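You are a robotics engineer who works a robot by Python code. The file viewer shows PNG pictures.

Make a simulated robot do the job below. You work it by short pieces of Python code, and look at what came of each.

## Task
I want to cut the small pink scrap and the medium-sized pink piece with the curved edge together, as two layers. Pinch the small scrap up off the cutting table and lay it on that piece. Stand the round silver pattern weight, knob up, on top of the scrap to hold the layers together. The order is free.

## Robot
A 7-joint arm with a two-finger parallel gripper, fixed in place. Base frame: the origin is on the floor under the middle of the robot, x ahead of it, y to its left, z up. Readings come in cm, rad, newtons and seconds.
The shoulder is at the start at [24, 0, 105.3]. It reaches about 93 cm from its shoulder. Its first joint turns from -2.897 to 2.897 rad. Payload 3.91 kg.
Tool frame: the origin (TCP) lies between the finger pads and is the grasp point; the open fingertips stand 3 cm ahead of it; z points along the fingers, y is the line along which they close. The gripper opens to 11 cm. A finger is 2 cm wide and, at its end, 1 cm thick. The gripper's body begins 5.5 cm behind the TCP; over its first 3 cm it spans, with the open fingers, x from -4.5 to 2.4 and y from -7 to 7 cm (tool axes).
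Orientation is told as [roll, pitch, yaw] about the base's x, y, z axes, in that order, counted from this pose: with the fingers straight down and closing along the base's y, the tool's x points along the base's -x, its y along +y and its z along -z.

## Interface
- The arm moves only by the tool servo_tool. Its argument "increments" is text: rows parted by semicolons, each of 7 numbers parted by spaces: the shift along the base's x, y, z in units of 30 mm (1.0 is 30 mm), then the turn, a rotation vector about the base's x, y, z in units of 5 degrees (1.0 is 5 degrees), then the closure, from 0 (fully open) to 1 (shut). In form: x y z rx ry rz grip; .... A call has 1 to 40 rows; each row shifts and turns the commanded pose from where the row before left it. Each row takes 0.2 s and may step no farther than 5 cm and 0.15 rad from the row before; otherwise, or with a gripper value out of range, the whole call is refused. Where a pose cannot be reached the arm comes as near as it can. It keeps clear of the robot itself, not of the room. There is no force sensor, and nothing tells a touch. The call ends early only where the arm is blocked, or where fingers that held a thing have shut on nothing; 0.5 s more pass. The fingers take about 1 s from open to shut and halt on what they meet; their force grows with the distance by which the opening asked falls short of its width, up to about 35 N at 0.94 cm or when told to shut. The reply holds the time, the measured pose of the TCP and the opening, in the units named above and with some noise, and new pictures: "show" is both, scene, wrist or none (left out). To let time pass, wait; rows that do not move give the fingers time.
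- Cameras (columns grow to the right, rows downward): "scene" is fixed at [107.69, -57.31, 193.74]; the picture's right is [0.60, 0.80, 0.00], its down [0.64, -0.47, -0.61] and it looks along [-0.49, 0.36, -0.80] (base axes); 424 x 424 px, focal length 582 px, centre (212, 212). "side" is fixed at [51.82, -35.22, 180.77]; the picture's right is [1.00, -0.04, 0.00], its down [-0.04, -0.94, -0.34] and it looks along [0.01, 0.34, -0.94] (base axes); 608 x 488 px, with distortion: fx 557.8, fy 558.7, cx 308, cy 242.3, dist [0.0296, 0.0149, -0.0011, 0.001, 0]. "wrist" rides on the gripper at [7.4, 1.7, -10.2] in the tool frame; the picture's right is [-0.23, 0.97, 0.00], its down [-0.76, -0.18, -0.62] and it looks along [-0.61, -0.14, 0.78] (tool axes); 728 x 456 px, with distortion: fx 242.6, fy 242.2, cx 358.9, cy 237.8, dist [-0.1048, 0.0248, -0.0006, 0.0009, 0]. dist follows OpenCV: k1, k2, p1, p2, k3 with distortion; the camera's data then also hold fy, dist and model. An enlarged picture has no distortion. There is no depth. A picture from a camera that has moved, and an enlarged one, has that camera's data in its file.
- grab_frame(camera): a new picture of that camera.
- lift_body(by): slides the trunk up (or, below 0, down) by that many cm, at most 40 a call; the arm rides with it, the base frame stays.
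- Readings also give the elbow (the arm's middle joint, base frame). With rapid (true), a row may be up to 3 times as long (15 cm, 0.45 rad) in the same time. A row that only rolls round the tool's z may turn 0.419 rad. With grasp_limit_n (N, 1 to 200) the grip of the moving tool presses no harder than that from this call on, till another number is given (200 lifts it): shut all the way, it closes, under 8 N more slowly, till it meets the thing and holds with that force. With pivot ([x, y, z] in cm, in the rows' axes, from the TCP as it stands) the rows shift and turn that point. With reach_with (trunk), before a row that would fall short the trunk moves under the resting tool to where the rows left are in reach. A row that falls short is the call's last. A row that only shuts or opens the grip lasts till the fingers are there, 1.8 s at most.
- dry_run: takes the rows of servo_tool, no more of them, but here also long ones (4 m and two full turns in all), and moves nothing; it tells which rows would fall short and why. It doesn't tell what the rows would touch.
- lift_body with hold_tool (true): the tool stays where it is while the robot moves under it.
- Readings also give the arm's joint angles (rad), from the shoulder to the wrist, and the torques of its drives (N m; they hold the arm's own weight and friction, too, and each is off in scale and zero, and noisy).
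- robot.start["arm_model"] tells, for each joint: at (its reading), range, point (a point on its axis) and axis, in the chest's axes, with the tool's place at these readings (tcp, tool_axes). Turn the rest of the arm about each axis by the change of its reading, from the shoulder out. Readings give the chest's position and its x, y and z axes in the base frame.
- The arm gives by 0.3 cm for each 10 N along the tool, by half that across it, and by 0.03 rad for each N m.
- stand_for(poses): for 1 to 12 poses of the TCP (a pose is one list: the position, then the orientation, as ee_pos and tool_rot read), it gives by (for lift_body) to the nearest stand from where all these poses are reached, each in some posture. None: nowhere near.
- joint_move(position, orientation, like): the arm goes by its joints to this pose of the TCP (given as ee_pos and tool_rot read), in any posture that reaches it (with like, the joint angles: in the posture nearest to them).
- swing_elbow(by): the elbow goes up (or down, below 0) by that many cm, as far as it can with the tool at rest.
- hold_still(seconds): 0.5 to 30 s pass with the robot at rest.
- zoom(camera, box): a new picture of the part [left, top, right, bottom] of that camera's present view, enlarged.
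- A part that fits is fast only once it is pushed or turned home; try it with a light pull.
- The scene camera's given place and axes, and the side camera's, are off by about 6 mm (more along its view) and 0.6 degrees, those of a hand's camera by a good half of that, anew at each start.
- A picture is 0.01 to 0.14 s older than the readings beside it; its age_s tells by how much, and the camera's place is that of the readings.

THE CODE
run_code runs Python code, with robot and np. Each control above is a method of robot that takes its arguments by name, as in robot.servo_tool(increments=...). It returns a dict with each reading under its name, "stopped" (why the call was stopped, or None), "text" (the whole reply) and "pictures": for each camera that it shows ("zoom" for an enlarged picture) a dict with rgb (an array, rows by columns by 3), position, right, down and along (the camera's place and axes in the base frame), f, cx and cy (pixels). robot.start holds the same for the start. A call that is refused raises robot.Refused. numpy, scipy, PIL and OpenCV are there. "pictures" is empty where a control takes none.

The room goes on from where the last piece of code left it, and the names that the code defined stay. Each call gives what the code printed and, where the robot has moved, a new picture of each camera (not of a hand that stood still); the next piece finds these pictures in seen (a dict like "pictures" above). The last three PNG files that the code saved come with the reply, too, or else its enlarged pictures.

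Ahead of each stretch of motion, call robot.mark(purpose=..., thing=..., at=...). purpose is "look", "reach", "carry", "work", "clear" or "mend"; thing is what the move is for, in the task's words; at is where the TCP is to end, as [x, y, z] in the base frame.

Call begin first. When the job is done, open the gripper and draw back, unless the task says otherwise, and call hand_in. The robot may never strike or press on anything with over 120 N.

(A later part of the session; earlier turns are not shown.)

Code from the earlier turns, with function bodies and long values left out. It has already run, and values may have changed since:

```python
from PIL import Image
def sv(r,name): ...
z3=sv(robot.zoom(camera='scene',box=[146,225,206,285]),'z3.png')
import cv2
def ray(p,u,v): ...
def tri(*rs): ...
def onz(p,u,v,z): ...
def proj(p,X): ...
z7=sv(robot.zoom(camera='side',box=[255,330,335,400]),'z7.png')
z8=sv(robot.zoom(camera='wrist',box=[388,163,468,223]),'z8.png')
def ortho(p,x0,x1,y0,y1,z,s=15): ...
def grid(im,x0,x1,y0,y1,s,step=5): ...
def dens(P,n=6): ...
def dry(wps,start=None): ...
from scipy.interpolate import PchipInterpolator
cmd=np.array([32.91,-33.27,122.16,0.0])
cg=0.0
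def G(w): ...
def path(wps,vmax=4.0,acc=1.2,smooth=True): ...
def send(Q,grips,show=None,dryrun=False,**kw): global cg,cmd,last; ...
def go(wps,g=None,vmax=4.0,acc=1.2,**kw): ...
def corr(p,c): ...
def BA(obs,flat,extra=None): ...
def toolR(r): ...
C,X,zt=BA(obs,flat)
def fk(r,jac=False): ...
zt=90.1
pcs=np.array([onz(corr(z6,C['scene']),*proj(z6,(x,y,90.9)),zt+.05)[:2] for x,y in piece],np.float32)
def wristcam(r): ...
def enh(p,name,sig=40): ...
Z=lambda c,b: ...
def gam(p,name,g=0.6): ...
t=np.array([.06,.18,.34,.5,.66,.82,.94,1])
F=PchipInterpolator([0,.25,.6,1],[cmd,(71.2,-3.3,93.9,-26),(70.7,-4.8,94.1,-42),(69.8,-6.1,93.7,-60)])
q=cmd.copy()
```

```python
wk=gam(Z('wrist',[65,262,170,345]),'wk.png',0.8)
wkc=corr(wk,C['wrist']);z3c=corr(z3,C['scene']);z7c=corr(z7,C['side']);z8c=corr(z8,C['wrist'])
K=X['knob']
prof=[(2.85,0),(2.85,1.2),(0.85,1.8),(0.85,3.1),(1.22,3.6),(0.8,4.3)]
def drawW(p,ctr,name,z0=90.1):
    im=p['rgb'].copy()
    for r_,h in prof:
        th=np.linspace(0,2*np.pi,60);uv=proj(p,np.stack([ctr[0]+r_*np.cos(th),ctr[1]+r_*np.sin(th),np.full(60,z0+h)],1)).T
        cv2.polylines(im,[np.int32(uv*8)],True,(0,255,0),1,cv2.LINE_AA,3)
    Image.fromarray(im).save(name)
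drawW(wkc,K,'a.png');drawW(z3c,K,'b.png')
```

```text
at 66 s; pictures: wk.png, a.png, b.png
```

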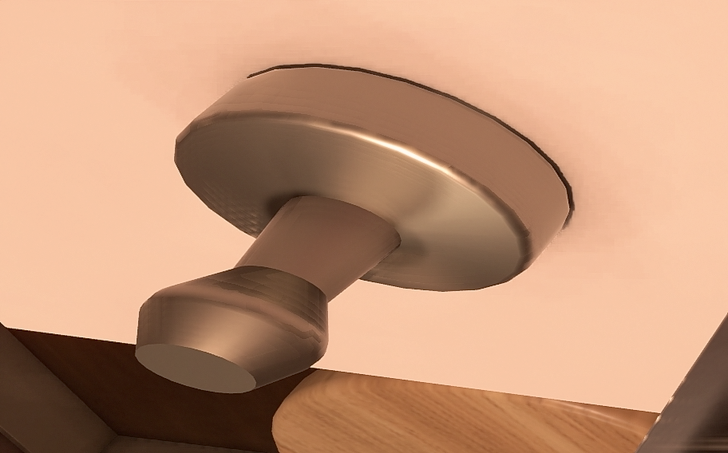

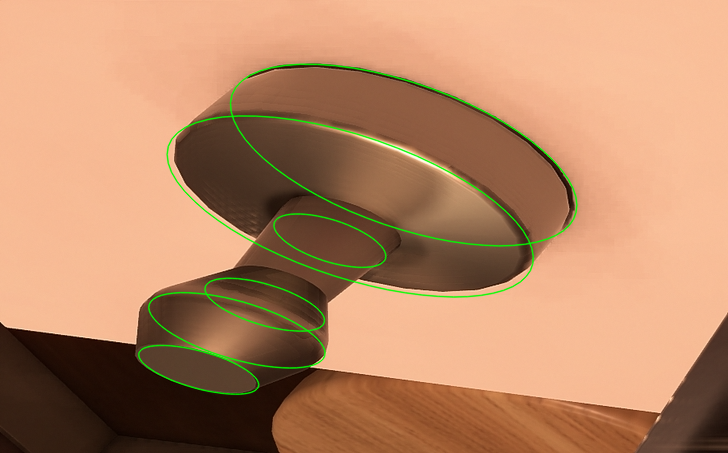

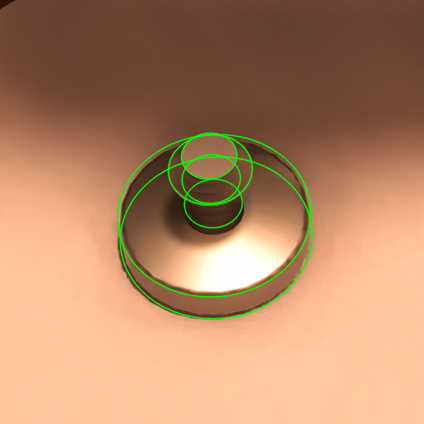

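```python
robot.mark(purpose='reach',thing='round silver pattern weight',at=[49.8,-23.36,95.0])
wps=[(69.5,-6.4,97.2,-60),(66,-9.5,100.5,-60),(53,-20.6,101,-60),(49.85,-23.36,98.6,-60)]
print(go(wps+[(49.85,-23.36,95,-60)],dryrun=True))
r19=go(wps,vmax=3.5,acc=1.0)
a2=gam(Z('wrist',[290,120,450,225]),'a2.png',0.8)
s5=gam(Z('side',[300,130,460,285]),'s5.png',1)
b2=gam(Z('scene',[272,190,384,302]),'b2.png',1)
```

```text
every row is in reach
13 rows; cmd [ 49.85 -23.36  98.6  -60.  ] stopped None
time_s: 68.9
ee_pos: [49.75, -23.22, 98.81]
tool_rot: [0.002, -0.002, -1.043]
width: 4.97
joint angles: [-0.48, 1.909, 1.297, 2.25, -2.002, -1.56, -0.771]
joint torques: [-1.34, 11.36, -3.93, -3.24, -0.11, -0.12, -0.21]
elbow: [55.36, 12.61, 118.25]
joints allow a turn about the tool's z of: [3.84, -2.269]
trunk travel left (down, up): [-56.8, 11.5]
chest position: [14.03, -0.11, 105.39]
chest axes: [[1.0, 0.0, 0.0], [0.0, 1.0, 0.0001], [0.0, -0.0001, 1.0]]
at 69 s; pictures: scene, wrist, side, a2.png, s5.png, b2.png
```

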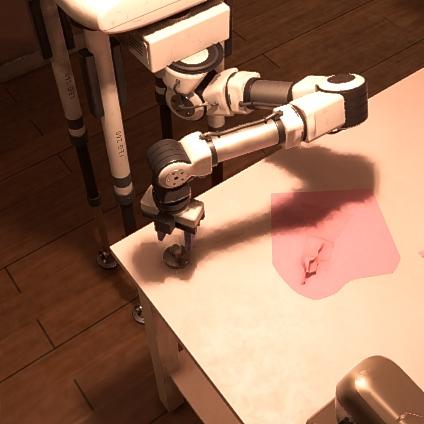

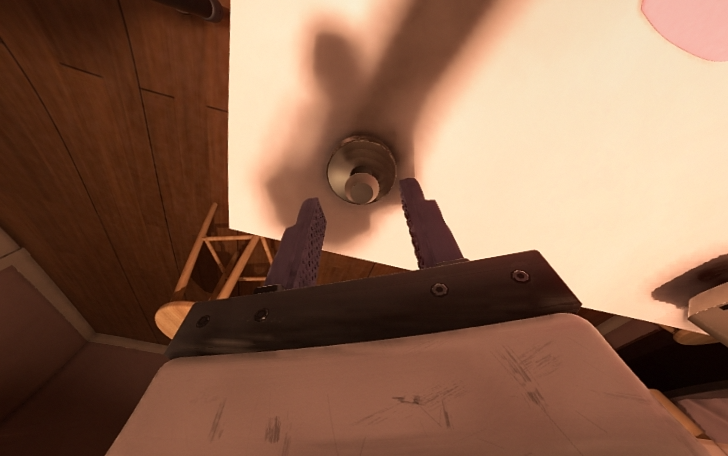

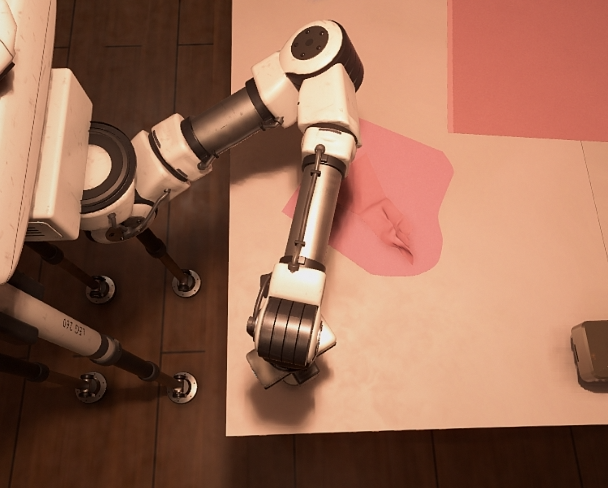

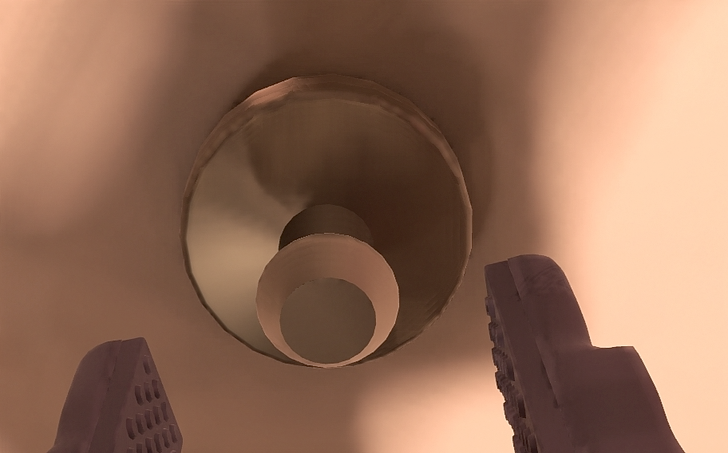

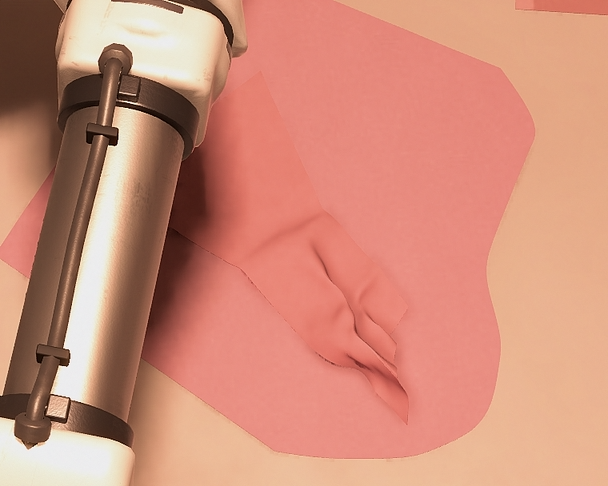

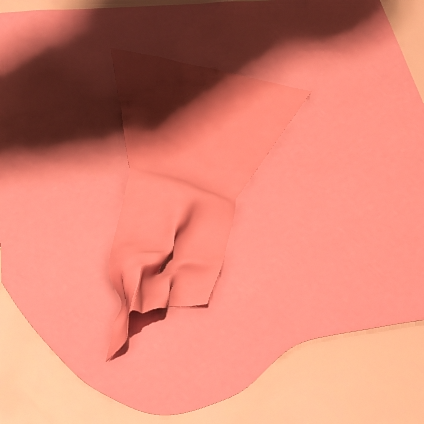

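```python
a2c=corr(a2,C['wrist']);b2c=corr(b2,C['scene']);s5c=corr(s5,C['side'])
Rt=toolR(last['tool_rot']);T=np.array(last['ee_pos'])
Pk=onz(a2c,327.5,321,94.39);print('knob',Pk,Rt.T@(Pk-T)); Pb=onz(a2c,326,228,91.3);print('base',Pb,Rt.T@(Pb-T))
for uv in[(143,337),(486,266)]: print(Rt.T@(onz(a2c,*uv,T[2]-3)-T))
out={}
for nme,u,v in [('C',(261,70),(311,92)),('B',(324,209),(234,202)),('H',(408,308),(209,304)),('k',(394,352),(168,308)),('apex',(408,397),(129,312)),('tip',(407,426),(106,361)),('A',(242,268),(129,167))]:
    P,e=tri(ray(s5c,*u),ray(b2c,*v));out[nme]=P;print(nme,P,np.round(e,2),round(cv2.pointPolygonTest(pcs,(float(P[0]),float(P[1])),True),2))
P=onz(b2c,112,48,zt+.1);out['D']=P;print('D',P,cv2.pointPolygonTest(pcs,(float(P[0]),float(P[1])),True))
s6=gam(Z('side',[355,190,435,272]),'s6.png',1)
b6=gam(Z('scene',[292,232,348,290]),'b6.png',1)
```

```text
knob [ 50.01 -23.11  94.39] [-0.03  0.28  4.42]
base [ 49.92 -22.83  91.3 ] [0.27 0.33 7.51]
[ 1.08 -2.35  2.99]
[1.07 2.85 3.  ]
C [63.78 14.93 90.19] [0.04 0.04] 6.11
B [66.73  5.94 90.11] [0.07 0.07] 9.45
H [70.89 -0.16 90.35] [0.07 0.07] 4.59
k [69.87 -2.62 90.79] [0.32 0.32] 5.58
apex [69.83 -6.05 93.61] [0.42 0.42] 2.51
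tip [70.17 -6.98 90.25] [0.04 0.04] 1.54
A [61.78  2.2  91.  ] [0. 0.] 7.36
D [54.38  7.69 90.2 ] 3.1140267047968644
at 69 s; pictures: s6.png, b6.png
```

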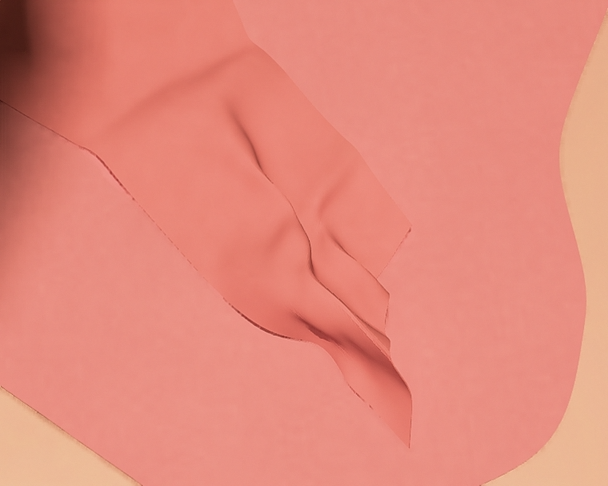

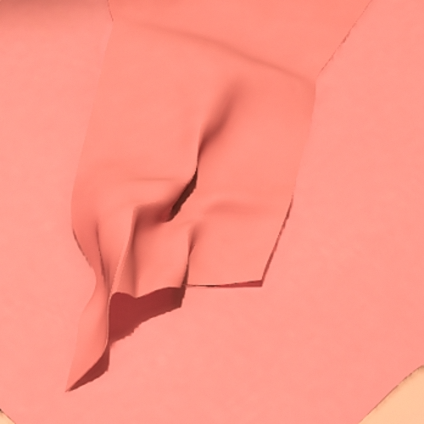

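```python
b6c=corr(b6,C['scene']);s6c=corr(s6,C['side'])
for nme,u,v in [('H',(411,230),(263,281)),('k',(390,293),(181,288)),('top',(389,354),(112,294)),('k3',(411,400),(106,345)),('tip',(410,447),(66,391))]:
    P,e=tri(ray(s6c,*u),ray(b6c,*v));print(nme,P,np.round(e,2))
Q=list(path([(49.95,-23.3,94.9,-60)],1.6,0.6));n=len(Q)
gs=list(np.linspace(cg,G(4.0),n))+[G(3.2),G(2.6),1,1]
Q+=[Q[-1]]*4
r20=send(Q,gs,grasp_limit_n=25)
a2=gam(Z('wrist',[280,130,450,270]),'a2.png',0.8)
```

```text
H [70.88 -0.24 90.36] [0.09 0.09]
k [69.92 -2.51 91.  ] [0. 0.]
top [69.43 -4.86 92.37] [0.03 0.03]
k3 [70.17 -5.77 91.4 ] [0.12 0.12]
tip [70.2  -6.93 90.23] [0.01 0.01]
9 rows; cmd [ 49.95 -23.3   94.9  -60.  ] stopped None
time_s: 72.4
ee_pos: [49.96, -23.03, 95.11]
tool_rot: [0.002, -0.001, -1.043]
width: 2.32
joint angles: [-0.473, 1.876, 1.388, 2.288, -1.92, -1.504, -0.787]
joint torques: [-1.1, 11.83, -4.01, -2.77, -0.16, -0.18, -0.19]
elbow: [56.08, 12.3, 116.57]
joints allow a turn about the tool's z of: [3.84, -2.269]
trunk travel left (down, up): [-56.8, 11.5]
chest position: [14.03, -0.11, 105.37]
chest axes: [[1.0, 0.0, 0.0], [0.0, 1.0, 0.0], [0.0, 0.0, 1.0]]
at 72 s; pictures: scene, wrist, side, a2.png
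```

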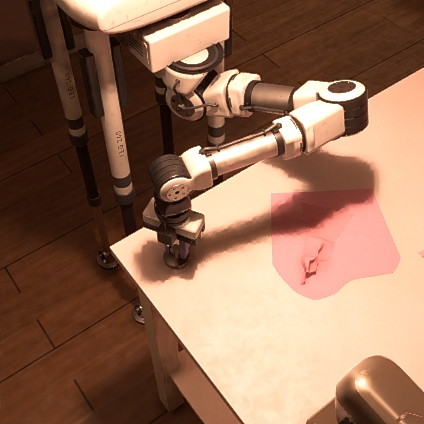

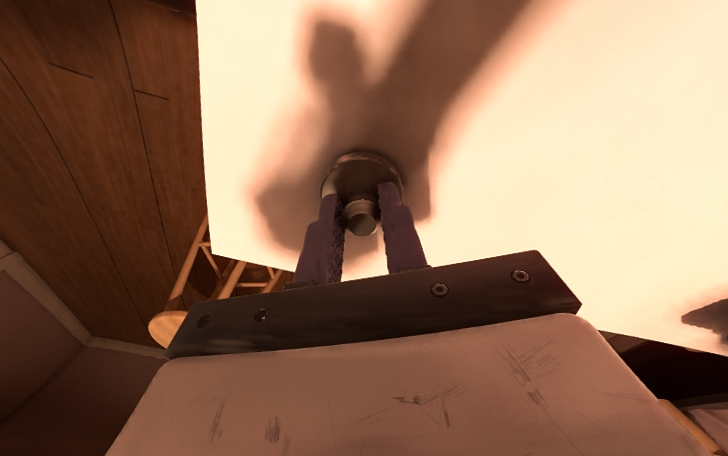

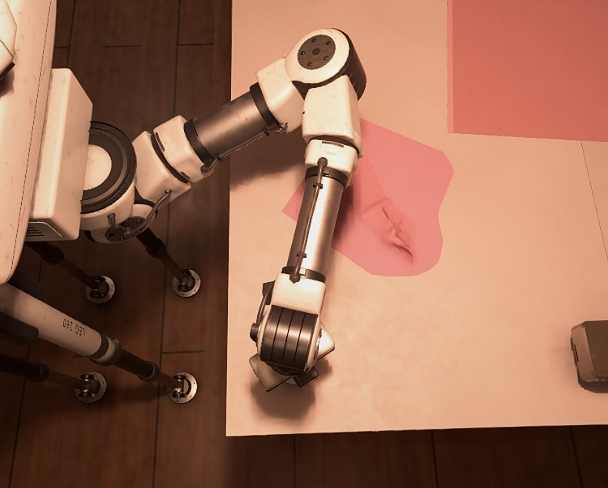

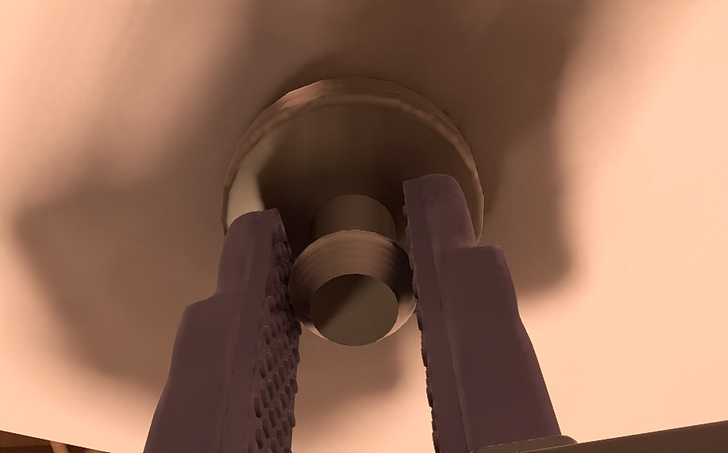

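```python
robot.mark(purpose='carry',thing='round silver pattern weight',at=[62.1,7.0,95.1])
wps=[(50.1,-22.9,98,-60),(52,-18.3,100.3,-60),(60.2,2.2,100.3,-60),(62.05,6.7,98.2,-60),(62.1,6.95,96.4,-60)]
print(go(wps,dryrun=True))
r21=go(wps,vmax=3.0,acc=0.7)
a2=gam(Z('wrist',[200,20,540,270]),'a2.png',0.8)
s6=gam(Z('side',[310,135,440,272]),'s6.png',1)
```

```text
every row is in reach
17 rows; cmd [ 62.1    6.95  96.4  -60.  ] stopped None
time_s: 76.1
ee_pos: [62.12, 7.11, 96.62]
tool_rot: [0.001, -0.001, -1.045]
width: 2.32
joint angles: [-1.279, 1.728, 1.316, 2.147, -1.843, -1.695, 0.14]
joint torques: [-1.23, 13.69, -5.63, -1.99, -0.12, -0.08, -0.23]
elbow: [37.49, 32.74, 111.72]
joints allow a turn about the tool's z of: [2.793, -2.269]
trunk travel left (down, up): [-56.8, 11.5]
chest position: [14.09, -0.07, 105.3]
chest axes: [[1.0, 0.0, -0.0002], [0.0, 1.0, 0.0], [0.0002, 0.0, 1.0]]
at 76 s; pictures: scene, wrist, side, a2.png, s6.png
```

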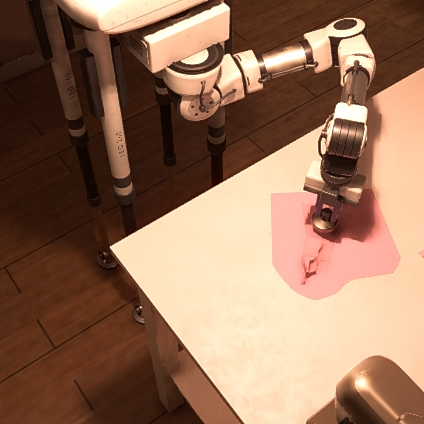

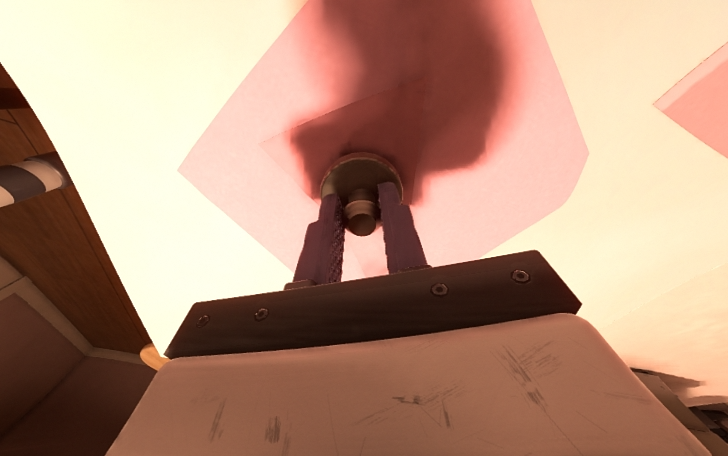

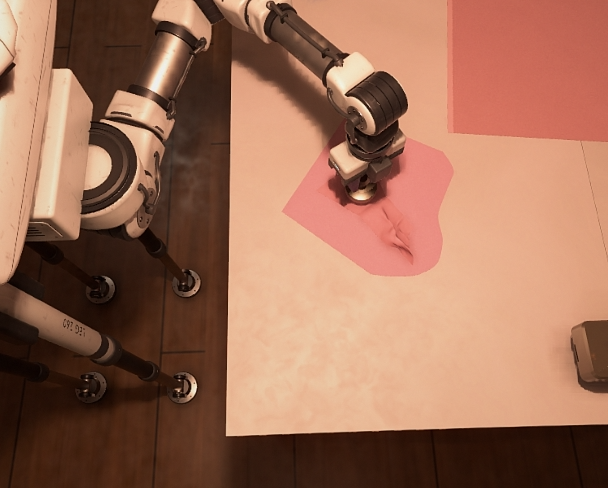

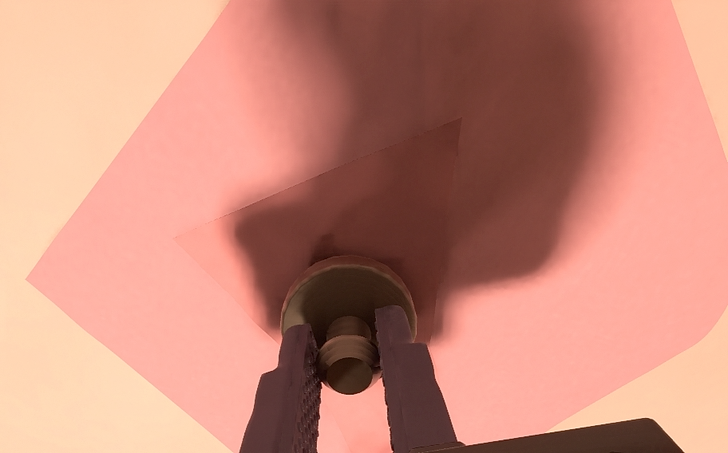

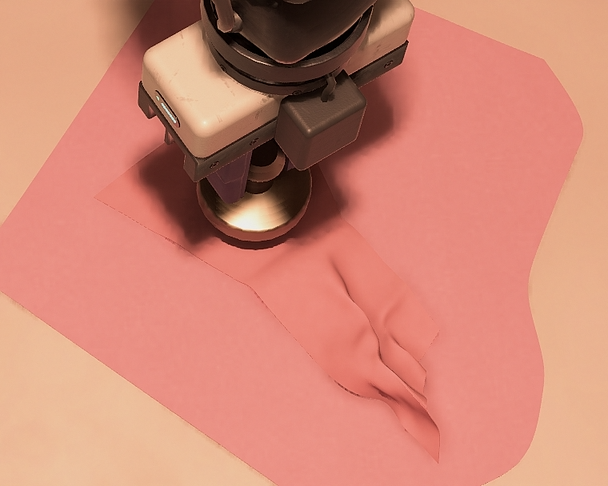

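```python
a2c=corr(a2,C['wrist']);s6c=corr(s6,C['side'])
quad=np.float32([onz(a2c,175,238,90.2)[:2],onz(a2c,461,118,90.2)[:2],onz(s6c,344,221,90.2)[:2],onz(s6c,250,286,90.3)[:2]]);print(quad)
wc_=onz(s6c,255,191,90.1+1.5+1.2);print(wc_,cv2.pointPolygonTest(quad,(float(wc_[0]),float(wc_[1])),True),cv2.pointPolygonTest(quad,(62.12,7.11),True))
r22=go([(62.1,6.9,95.0,-60)],vmax=0.6,acc=0.3)
```

```text
[[54.54  7.9 ]
 [63.88 15.03]
 [66.71  5.87]
 [61.78  2.48]]
[62.07  6.45 92.8 ] 3.101586177698597 3.6234442277872914
5 rows; cmd [ 62.1   6.9  95.  -60. ] stopped None
time_s: 77.4
ee_pos: [62.2, 6.98, 95.19]
tool_rot: [-0.001, 0.0, -1.044]
width: 2.32
joint angles: [-1.279, 1.707, 1.344, 2.161, -1.813, -1.681, 0.133]
joint torques: [-1.17, 13.45, -5.53, -1.78, -0.11, -0.09, -0.22]
elbow: [37.47, 33.15, 111.01]
joints allow a turn about the tool's z of: [2.793, -2.618]
trunk travel left (down, up): [-56.8, 11.5]
chest position: [14.09, -0.07, 105.3]
chest axes: [[1.0, 0.0, -0.0002], [0.0, 1.0, 0.0], [0.0002, 0.0, 1.0]]
at 77 s; pictures: scene, wrist, side
```

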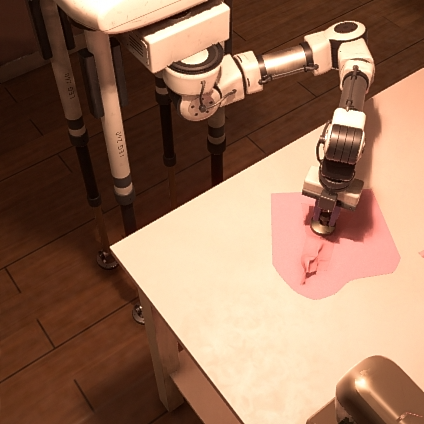

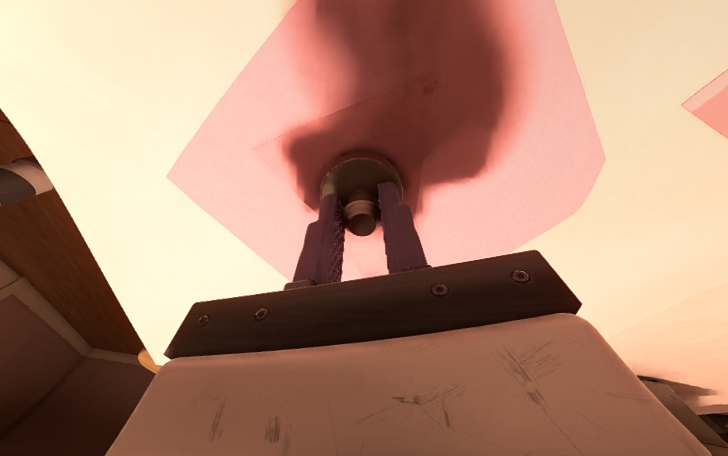

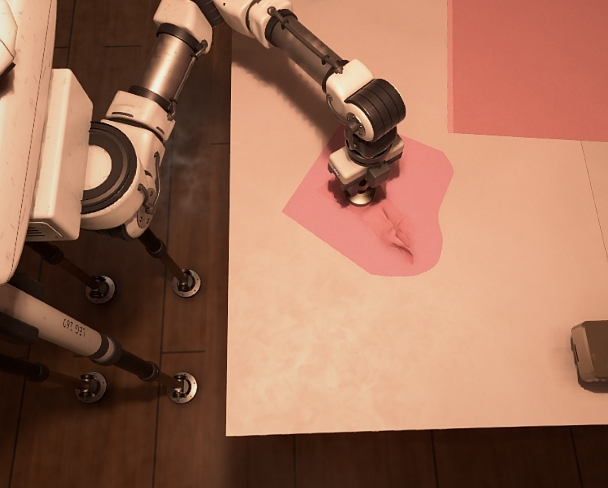

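```python
q=np.array([62.1,6.9,94.88,-60])
robot.mark(purpose='clear',thing='round silver pattern weight',at=[62.1,6.9,95.1])
r23=send([q]*5,[1,G(2.2),G(2.9),G(3.7),G(4.5)])
s7=gam(Z('side',[355,190,435,272]),'s7.png',1)
s7c=corr(s7,C['side'])
s=45
im=grid(ortho(s7c,60,75,-10,8,90.3,s),60,75,-10,8,s,1)
Image.fromarray(cv2.addWeighted(im,0.35,ortho(s7c,60,75,-10,8,90.3,s),0.65,0)).save('o1.png')
ol=np.float32([onz(s7c,*uv,90.4)[:2] for uv in[(90,150),(255,42),(358,152),(411,230),(380,277),(390,293),(390,352),(411,400),(410,447),(345,380),(325,347),(270,333),(225,302)]])
print('narrow half footprint',cv2.contourArea(ol),'wide',cv2.contourArea(quad))
b7=gam(Z('scene',[290,205,365,290]),'b7.png',1)
```

```text
5 rows; cmd [ 62.1    6.9   94.88 -60.  ] stopped None
time_s: 78.7
ee_pos: [62.15, 6.91, 95.03]
tool_rot: [-0.001, 0.0, -1.044]
width: 4.52
joint angles: [-1.279, 1.705, 1.346, 2.162, -1.808, -1.679, 0.133]
joint torques: [-1.01, 13.05, -4.72, -1.66, -0.16, -0.16, -0.18]
elbow: [37.51, 32.96, 110.66]
joints allow a turn about the tool's z of: [2.793, -2.618]
trunk travel left (down, up): [-56.8, 11.5]
chest position: [14.08, -0.07, 105.3]
chest axes: [[1.0, 0.0, 0.0], [0.0, 1.0, 0.0], [0.0, 0.0, 1.0]]
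narrow half footprint 54.58248802310186 wide 78.51229888780836
at 79 s; pictures: scene, wrist, side, s7.png, o1.png, b7.png
```

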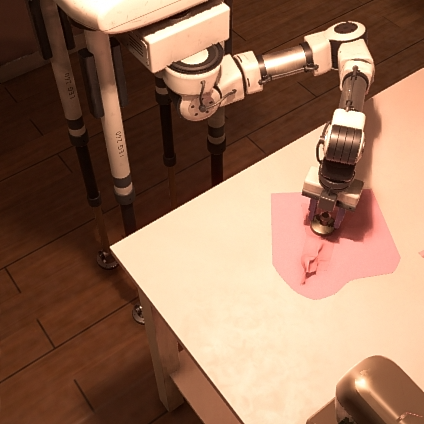

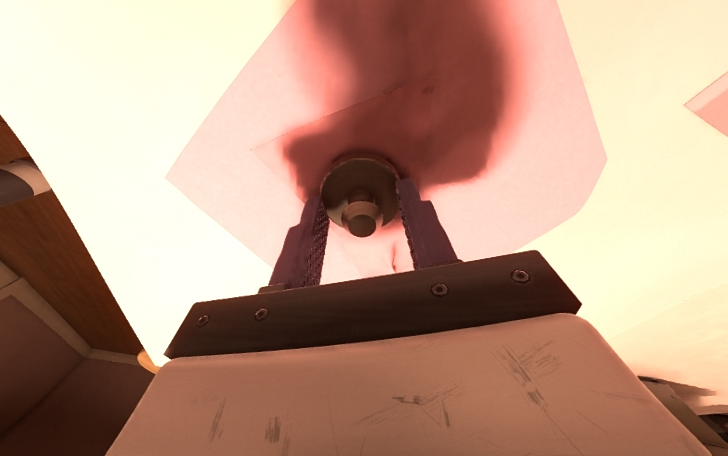

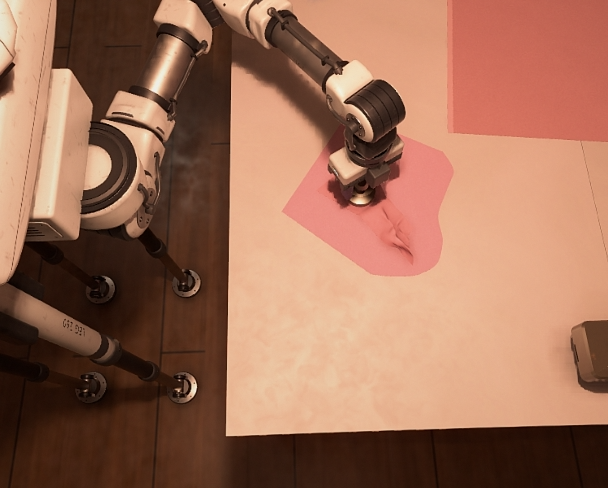

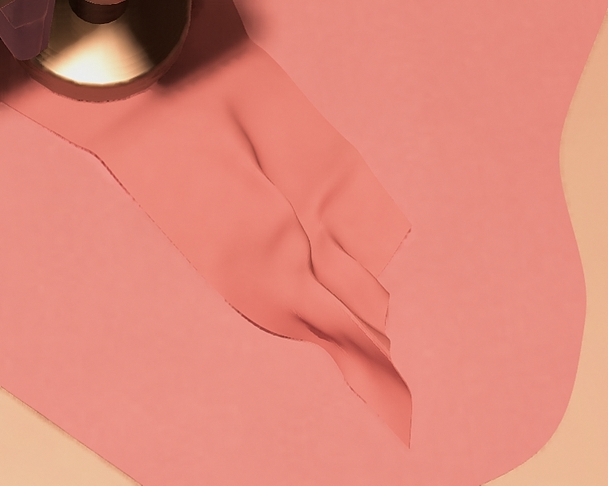

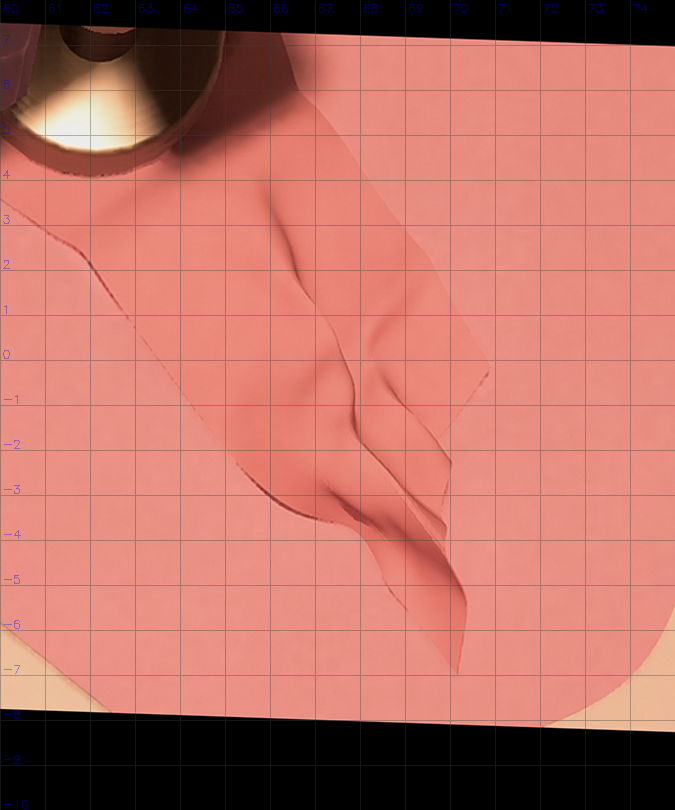

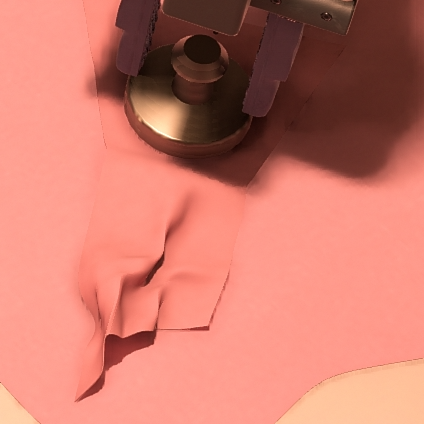

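```python
robot.mark(purpose='mend',thing='small pink scrap',at=[67.9,-1.5,93.2])
Q=path([(62.5,6.3,97.3,-60),(64.8,3.0,98.0,-59),(67.4,-0.8,96.5,-57),(67.9,-1.5,94.6,-57)],2.2,0.8)
gs=np.interp(np.arange(len(Q)),[0,len(Q)//2,len(Q)-2],[cg,cg,G(3.4)])
r24=send(Q,gs)
a2=gam(Z('wrist',[270,100,480,260]),'a2.png',0.8)
a2c=corr(a2,C['wrist']);Rt=toolR(last['tool_rot']);T=np.array(last['ee_pos'])
im=(( a2['rgb']/255.)**0.7*255).astype(np.uint8)
w=last['width']/2+0.1
for sy in(-1,1):
    pts=np.array([T+Rt@np.array([x,sy*y+0.2,0]) for x,y in[(1,w),(1,w+.75),(-.8,w+.75),(-.8,w)]]);pts[:,2]=90.25
    cv2.polylines(im,[np.int32(proj(a2c,pts).T)],True,(0,255,0),1)
Image.fromarray(im).save('a2.png')
```

```text
9 rows; cmd [ 67.9  -1.5  94.6 -57. ] stopped None
time_s: 80.8
ee_pos: [67.77, -1.33, 94.76]
tool_rot: [-0.002, -0.002, -0.999]
width: 3.43
joint angles: [-0.986, 1.751, 1.421, 1.993, -1.798, -1.628, -0.03]
joint torques: [-1.06, 14.32, -5.29, -1.42, -0.08, -0.09, -0.21]
elbow: [46.17, 27.27, 112.49]
joints allow a turn about the tool's z of: [2.967, -2.967]
trunk travel left (down, up): [-56.8, 11.5]
chest position: [13.96, 0.1, 105.4]
chest axes: [[1.0, 0.0, 0.0], [0.0, 1.0, 0.0], [0.0, 0.0, 1.0]]
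at 81 s; pictures: scene, wrist, side, a2.png
```

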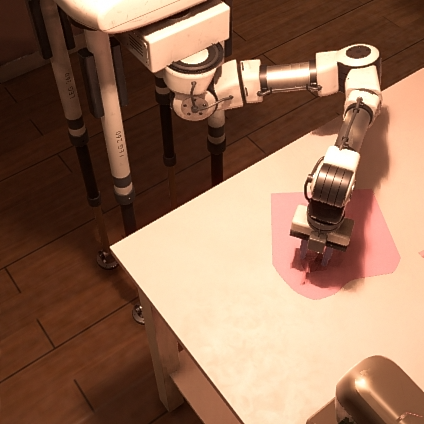

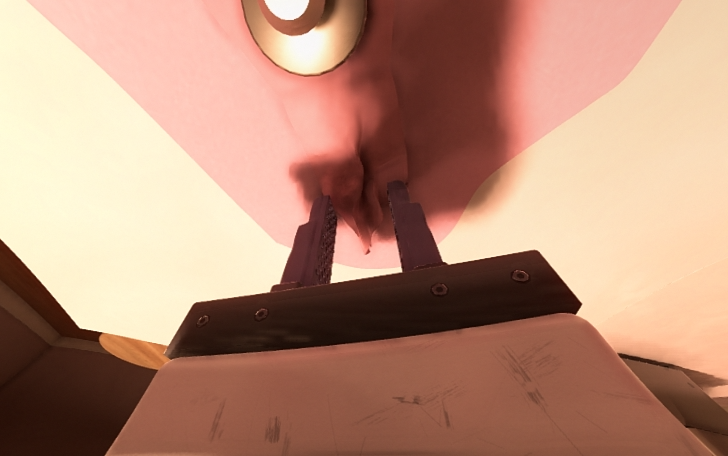

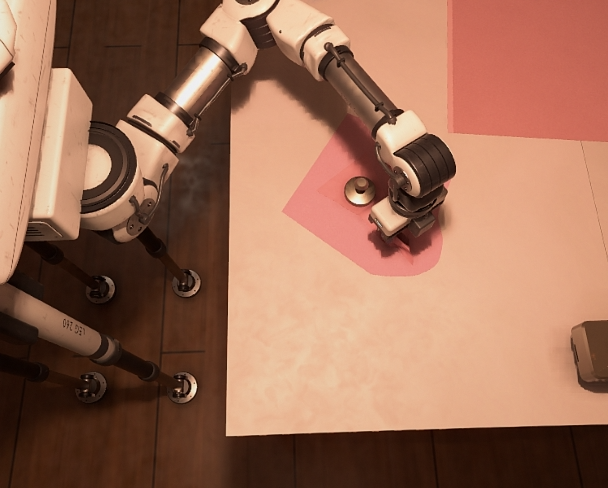

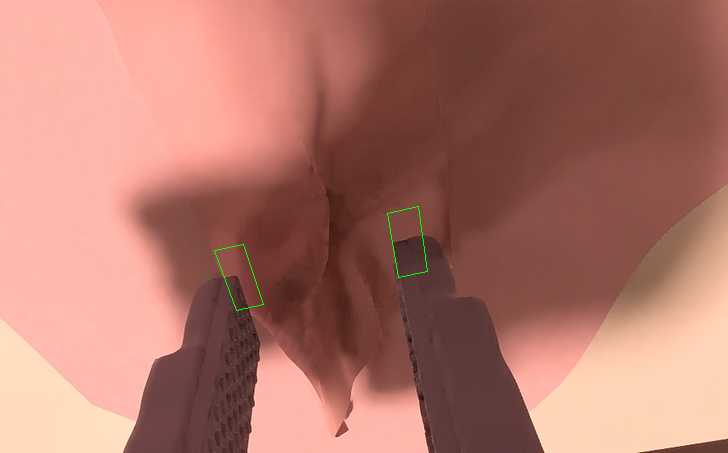

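```python
yt=np.array([np.sin(np.radians(57)),np.cos(np.radians(57)),0,0])
q0=np.array([67.9,-1.5,92.92,-57])+0.2*yt
robot.mark(purpose='mend',thing='small pink scrap',at=list((q0+0.65*yt)[:2])+[93.2])
Q=list(path([q0],0.7,0.35));gs=[cg]*len(Q)
Q.append(q0);gs.append(cg)
for u in np.linspace(0,1,7)[1:]:
    Q.append(q0+0.65*u*yt);gs.append(G(3.4+2.5*u))
r25=send(Q,gs)
a2=gam(Z('wrist',[240,80,510,280]),'a2.png',0.7)
b7=gam(Z('scene',[280,230,355,305]),'b7.png',0.8)
```

```text
12 rows; cmd [ 68.61  -1.04  92.92 -57.  ] stopped None
time_s: 83.5
ee_pos: [68.65, -0.9, 93.2]
tool_rot: [0.001, -0.004, -0.994]
width: 5.93
joint angles: [-0.986, 1.724, 1.449, 1.981, -1.761, -1.616, -0.016]
joint torques: [-1.36, 14.53, -5.09, -1.57, -0.11, -0.25, -0.15]
elbow: [46.71, 27.69, 110.97]
joints allow a turn about the tool's z of: [2.967, -3.142]
trunk travel left (down, up): [-56.8, 11.5]
chest position: [13.96, 0.1, 105.4]
chest axes: [[1.0, 0.0, 0.0], [0.0, 1.0, 0.0], [0.0, 0.0, 1.0]]
at 84 s; pictures: scene, wrist, side, a2.png, b7.png
```

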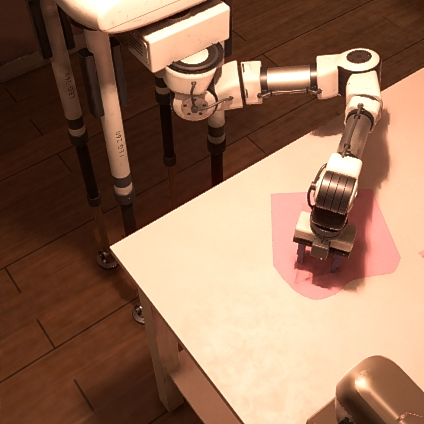

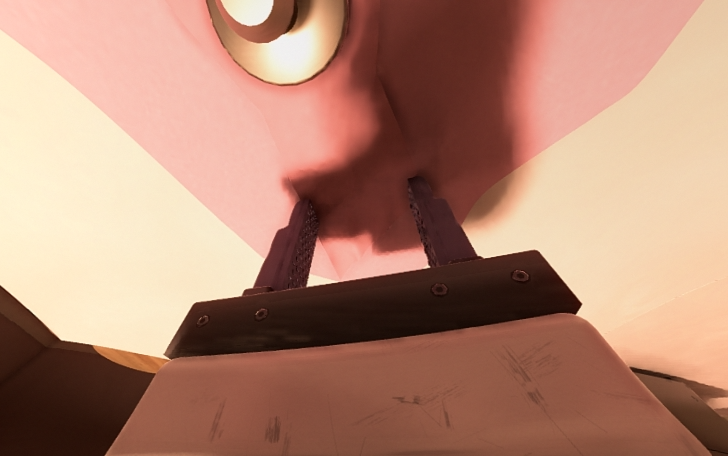

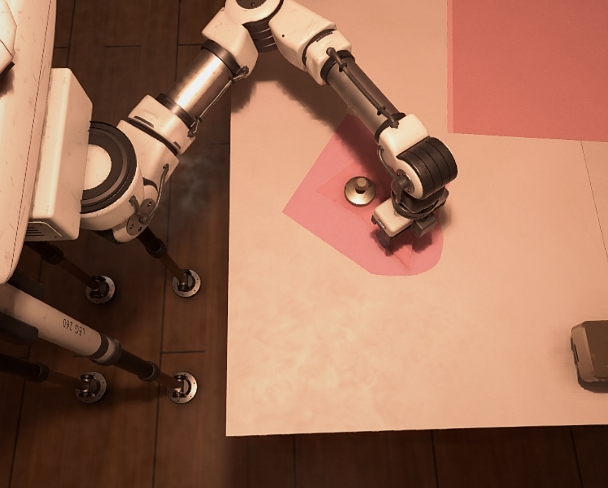

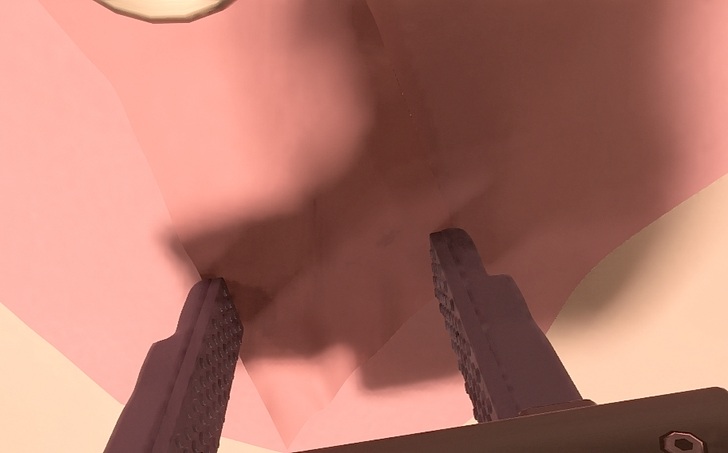

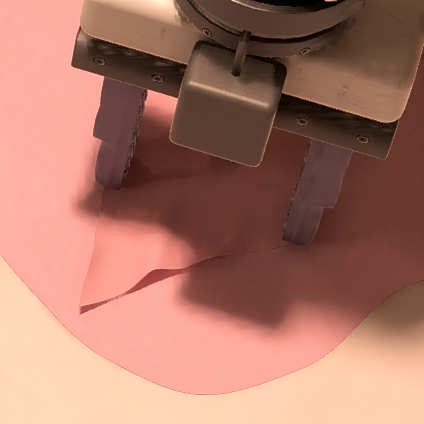

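```python
robot.mark(purpose='clear',thing='small pink scrap',at=[70,-5,112])
Q=path([(68.61,-1.04,96,-57),(68.9,-1.9,103,-57),(70,-5,112,-57)],3.0,0.7)
gs=np.interp(np.arange(len(Q)),[0,2,len(Q)-2],[cg,cg,0])
print(send(Q,gs,dryrun=True))
r26=send(Q,gs)
s8=gam(Z('side',[275,105,465,285]),'s8.png',1)
b8=gam(Z('scene',[265,180,405,305]),'b8.png',1)
a8=gam(Z('wrist',[230,0,520,200]),'a8.png',0.9)
```

```text
every row is in reach
11 rows; cmd [ 70.  -5. 112. -57.] stopped None
time_s: 86.0
ee_pos: [69.95, -4.9, 112.16]
tool_rot: [-0.001, 0.001, -0.995]
width: 11.02
joint angles: [-0.827, 1.988, 1.211, 1.663, -2.04, -1.857, 0.014]
joint torques: [-1.09, 14.86, -4.55, -3.13, -0.15, -0.19, -0.21]
elbow: [48.46, 21.66, 121.09]
joints allow a turn about the tool's z of: [2.967, -2.967]
trunk travel left (down, up): [-56.8, 11.5]
chest position: [13.97, 0.1, 105.4]
chest axes: [[1.0, 0.0, -0.0002], [0.0, 1.0, 0.0001], [0.0002, -0.0001, 1.0]]
at 86 s; pictures: scene, wrist, side, s8.png, b8.png, a8.png
```

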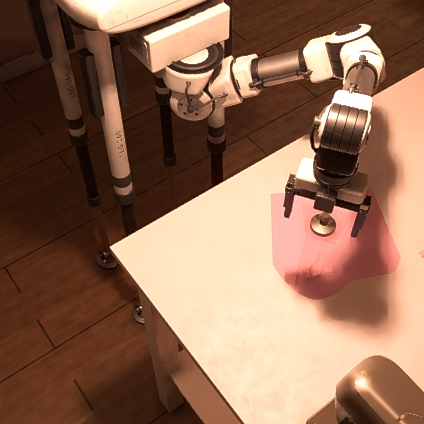

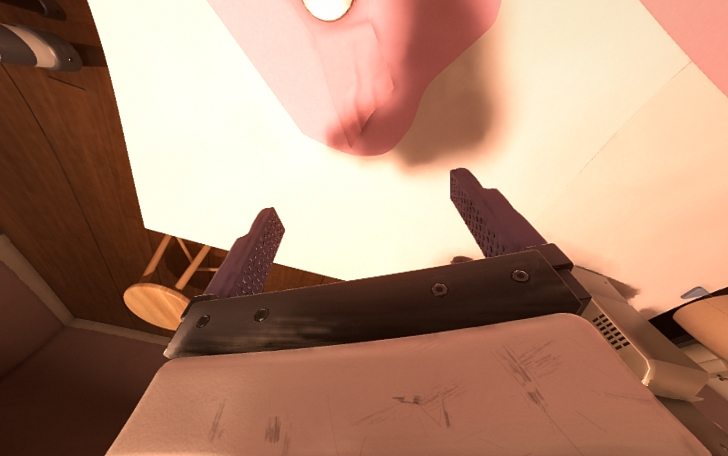

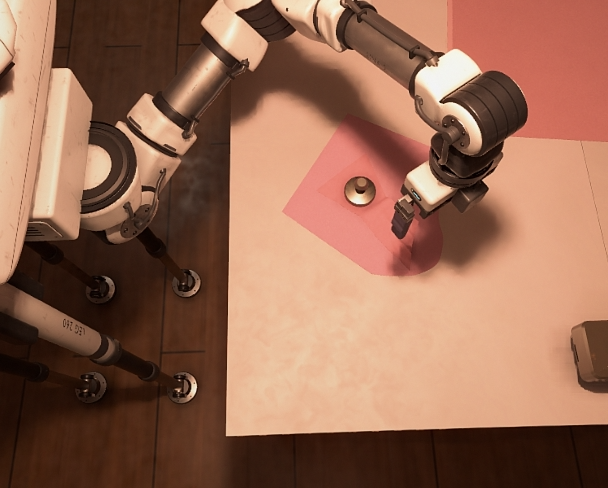

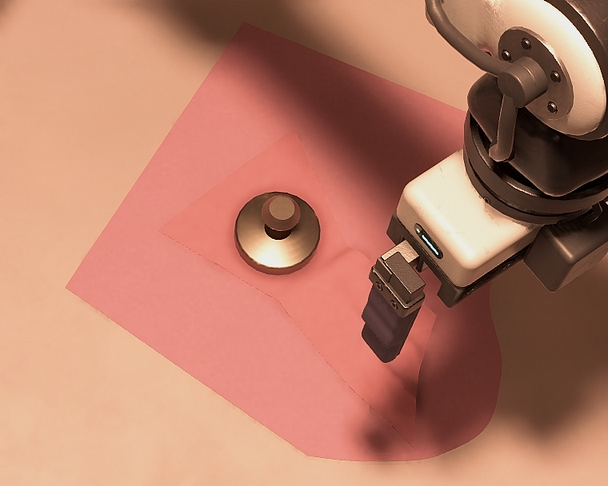

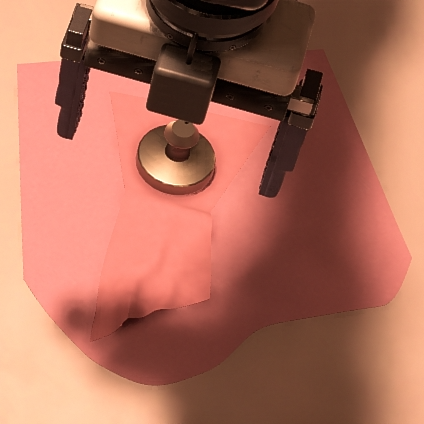

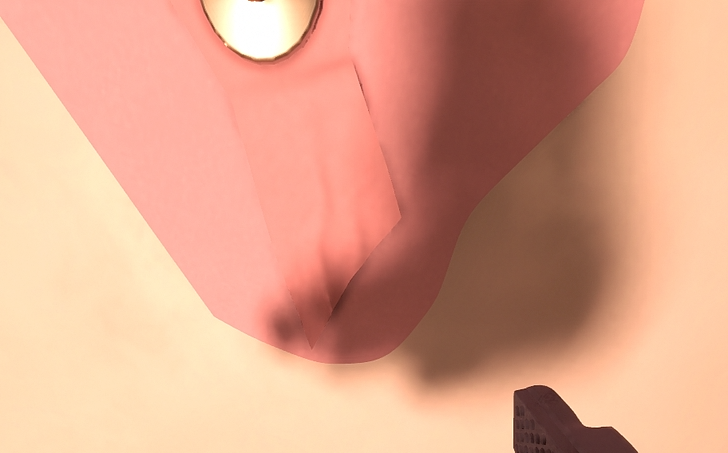

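Request:
hand_in()

```text
Handed in.
```

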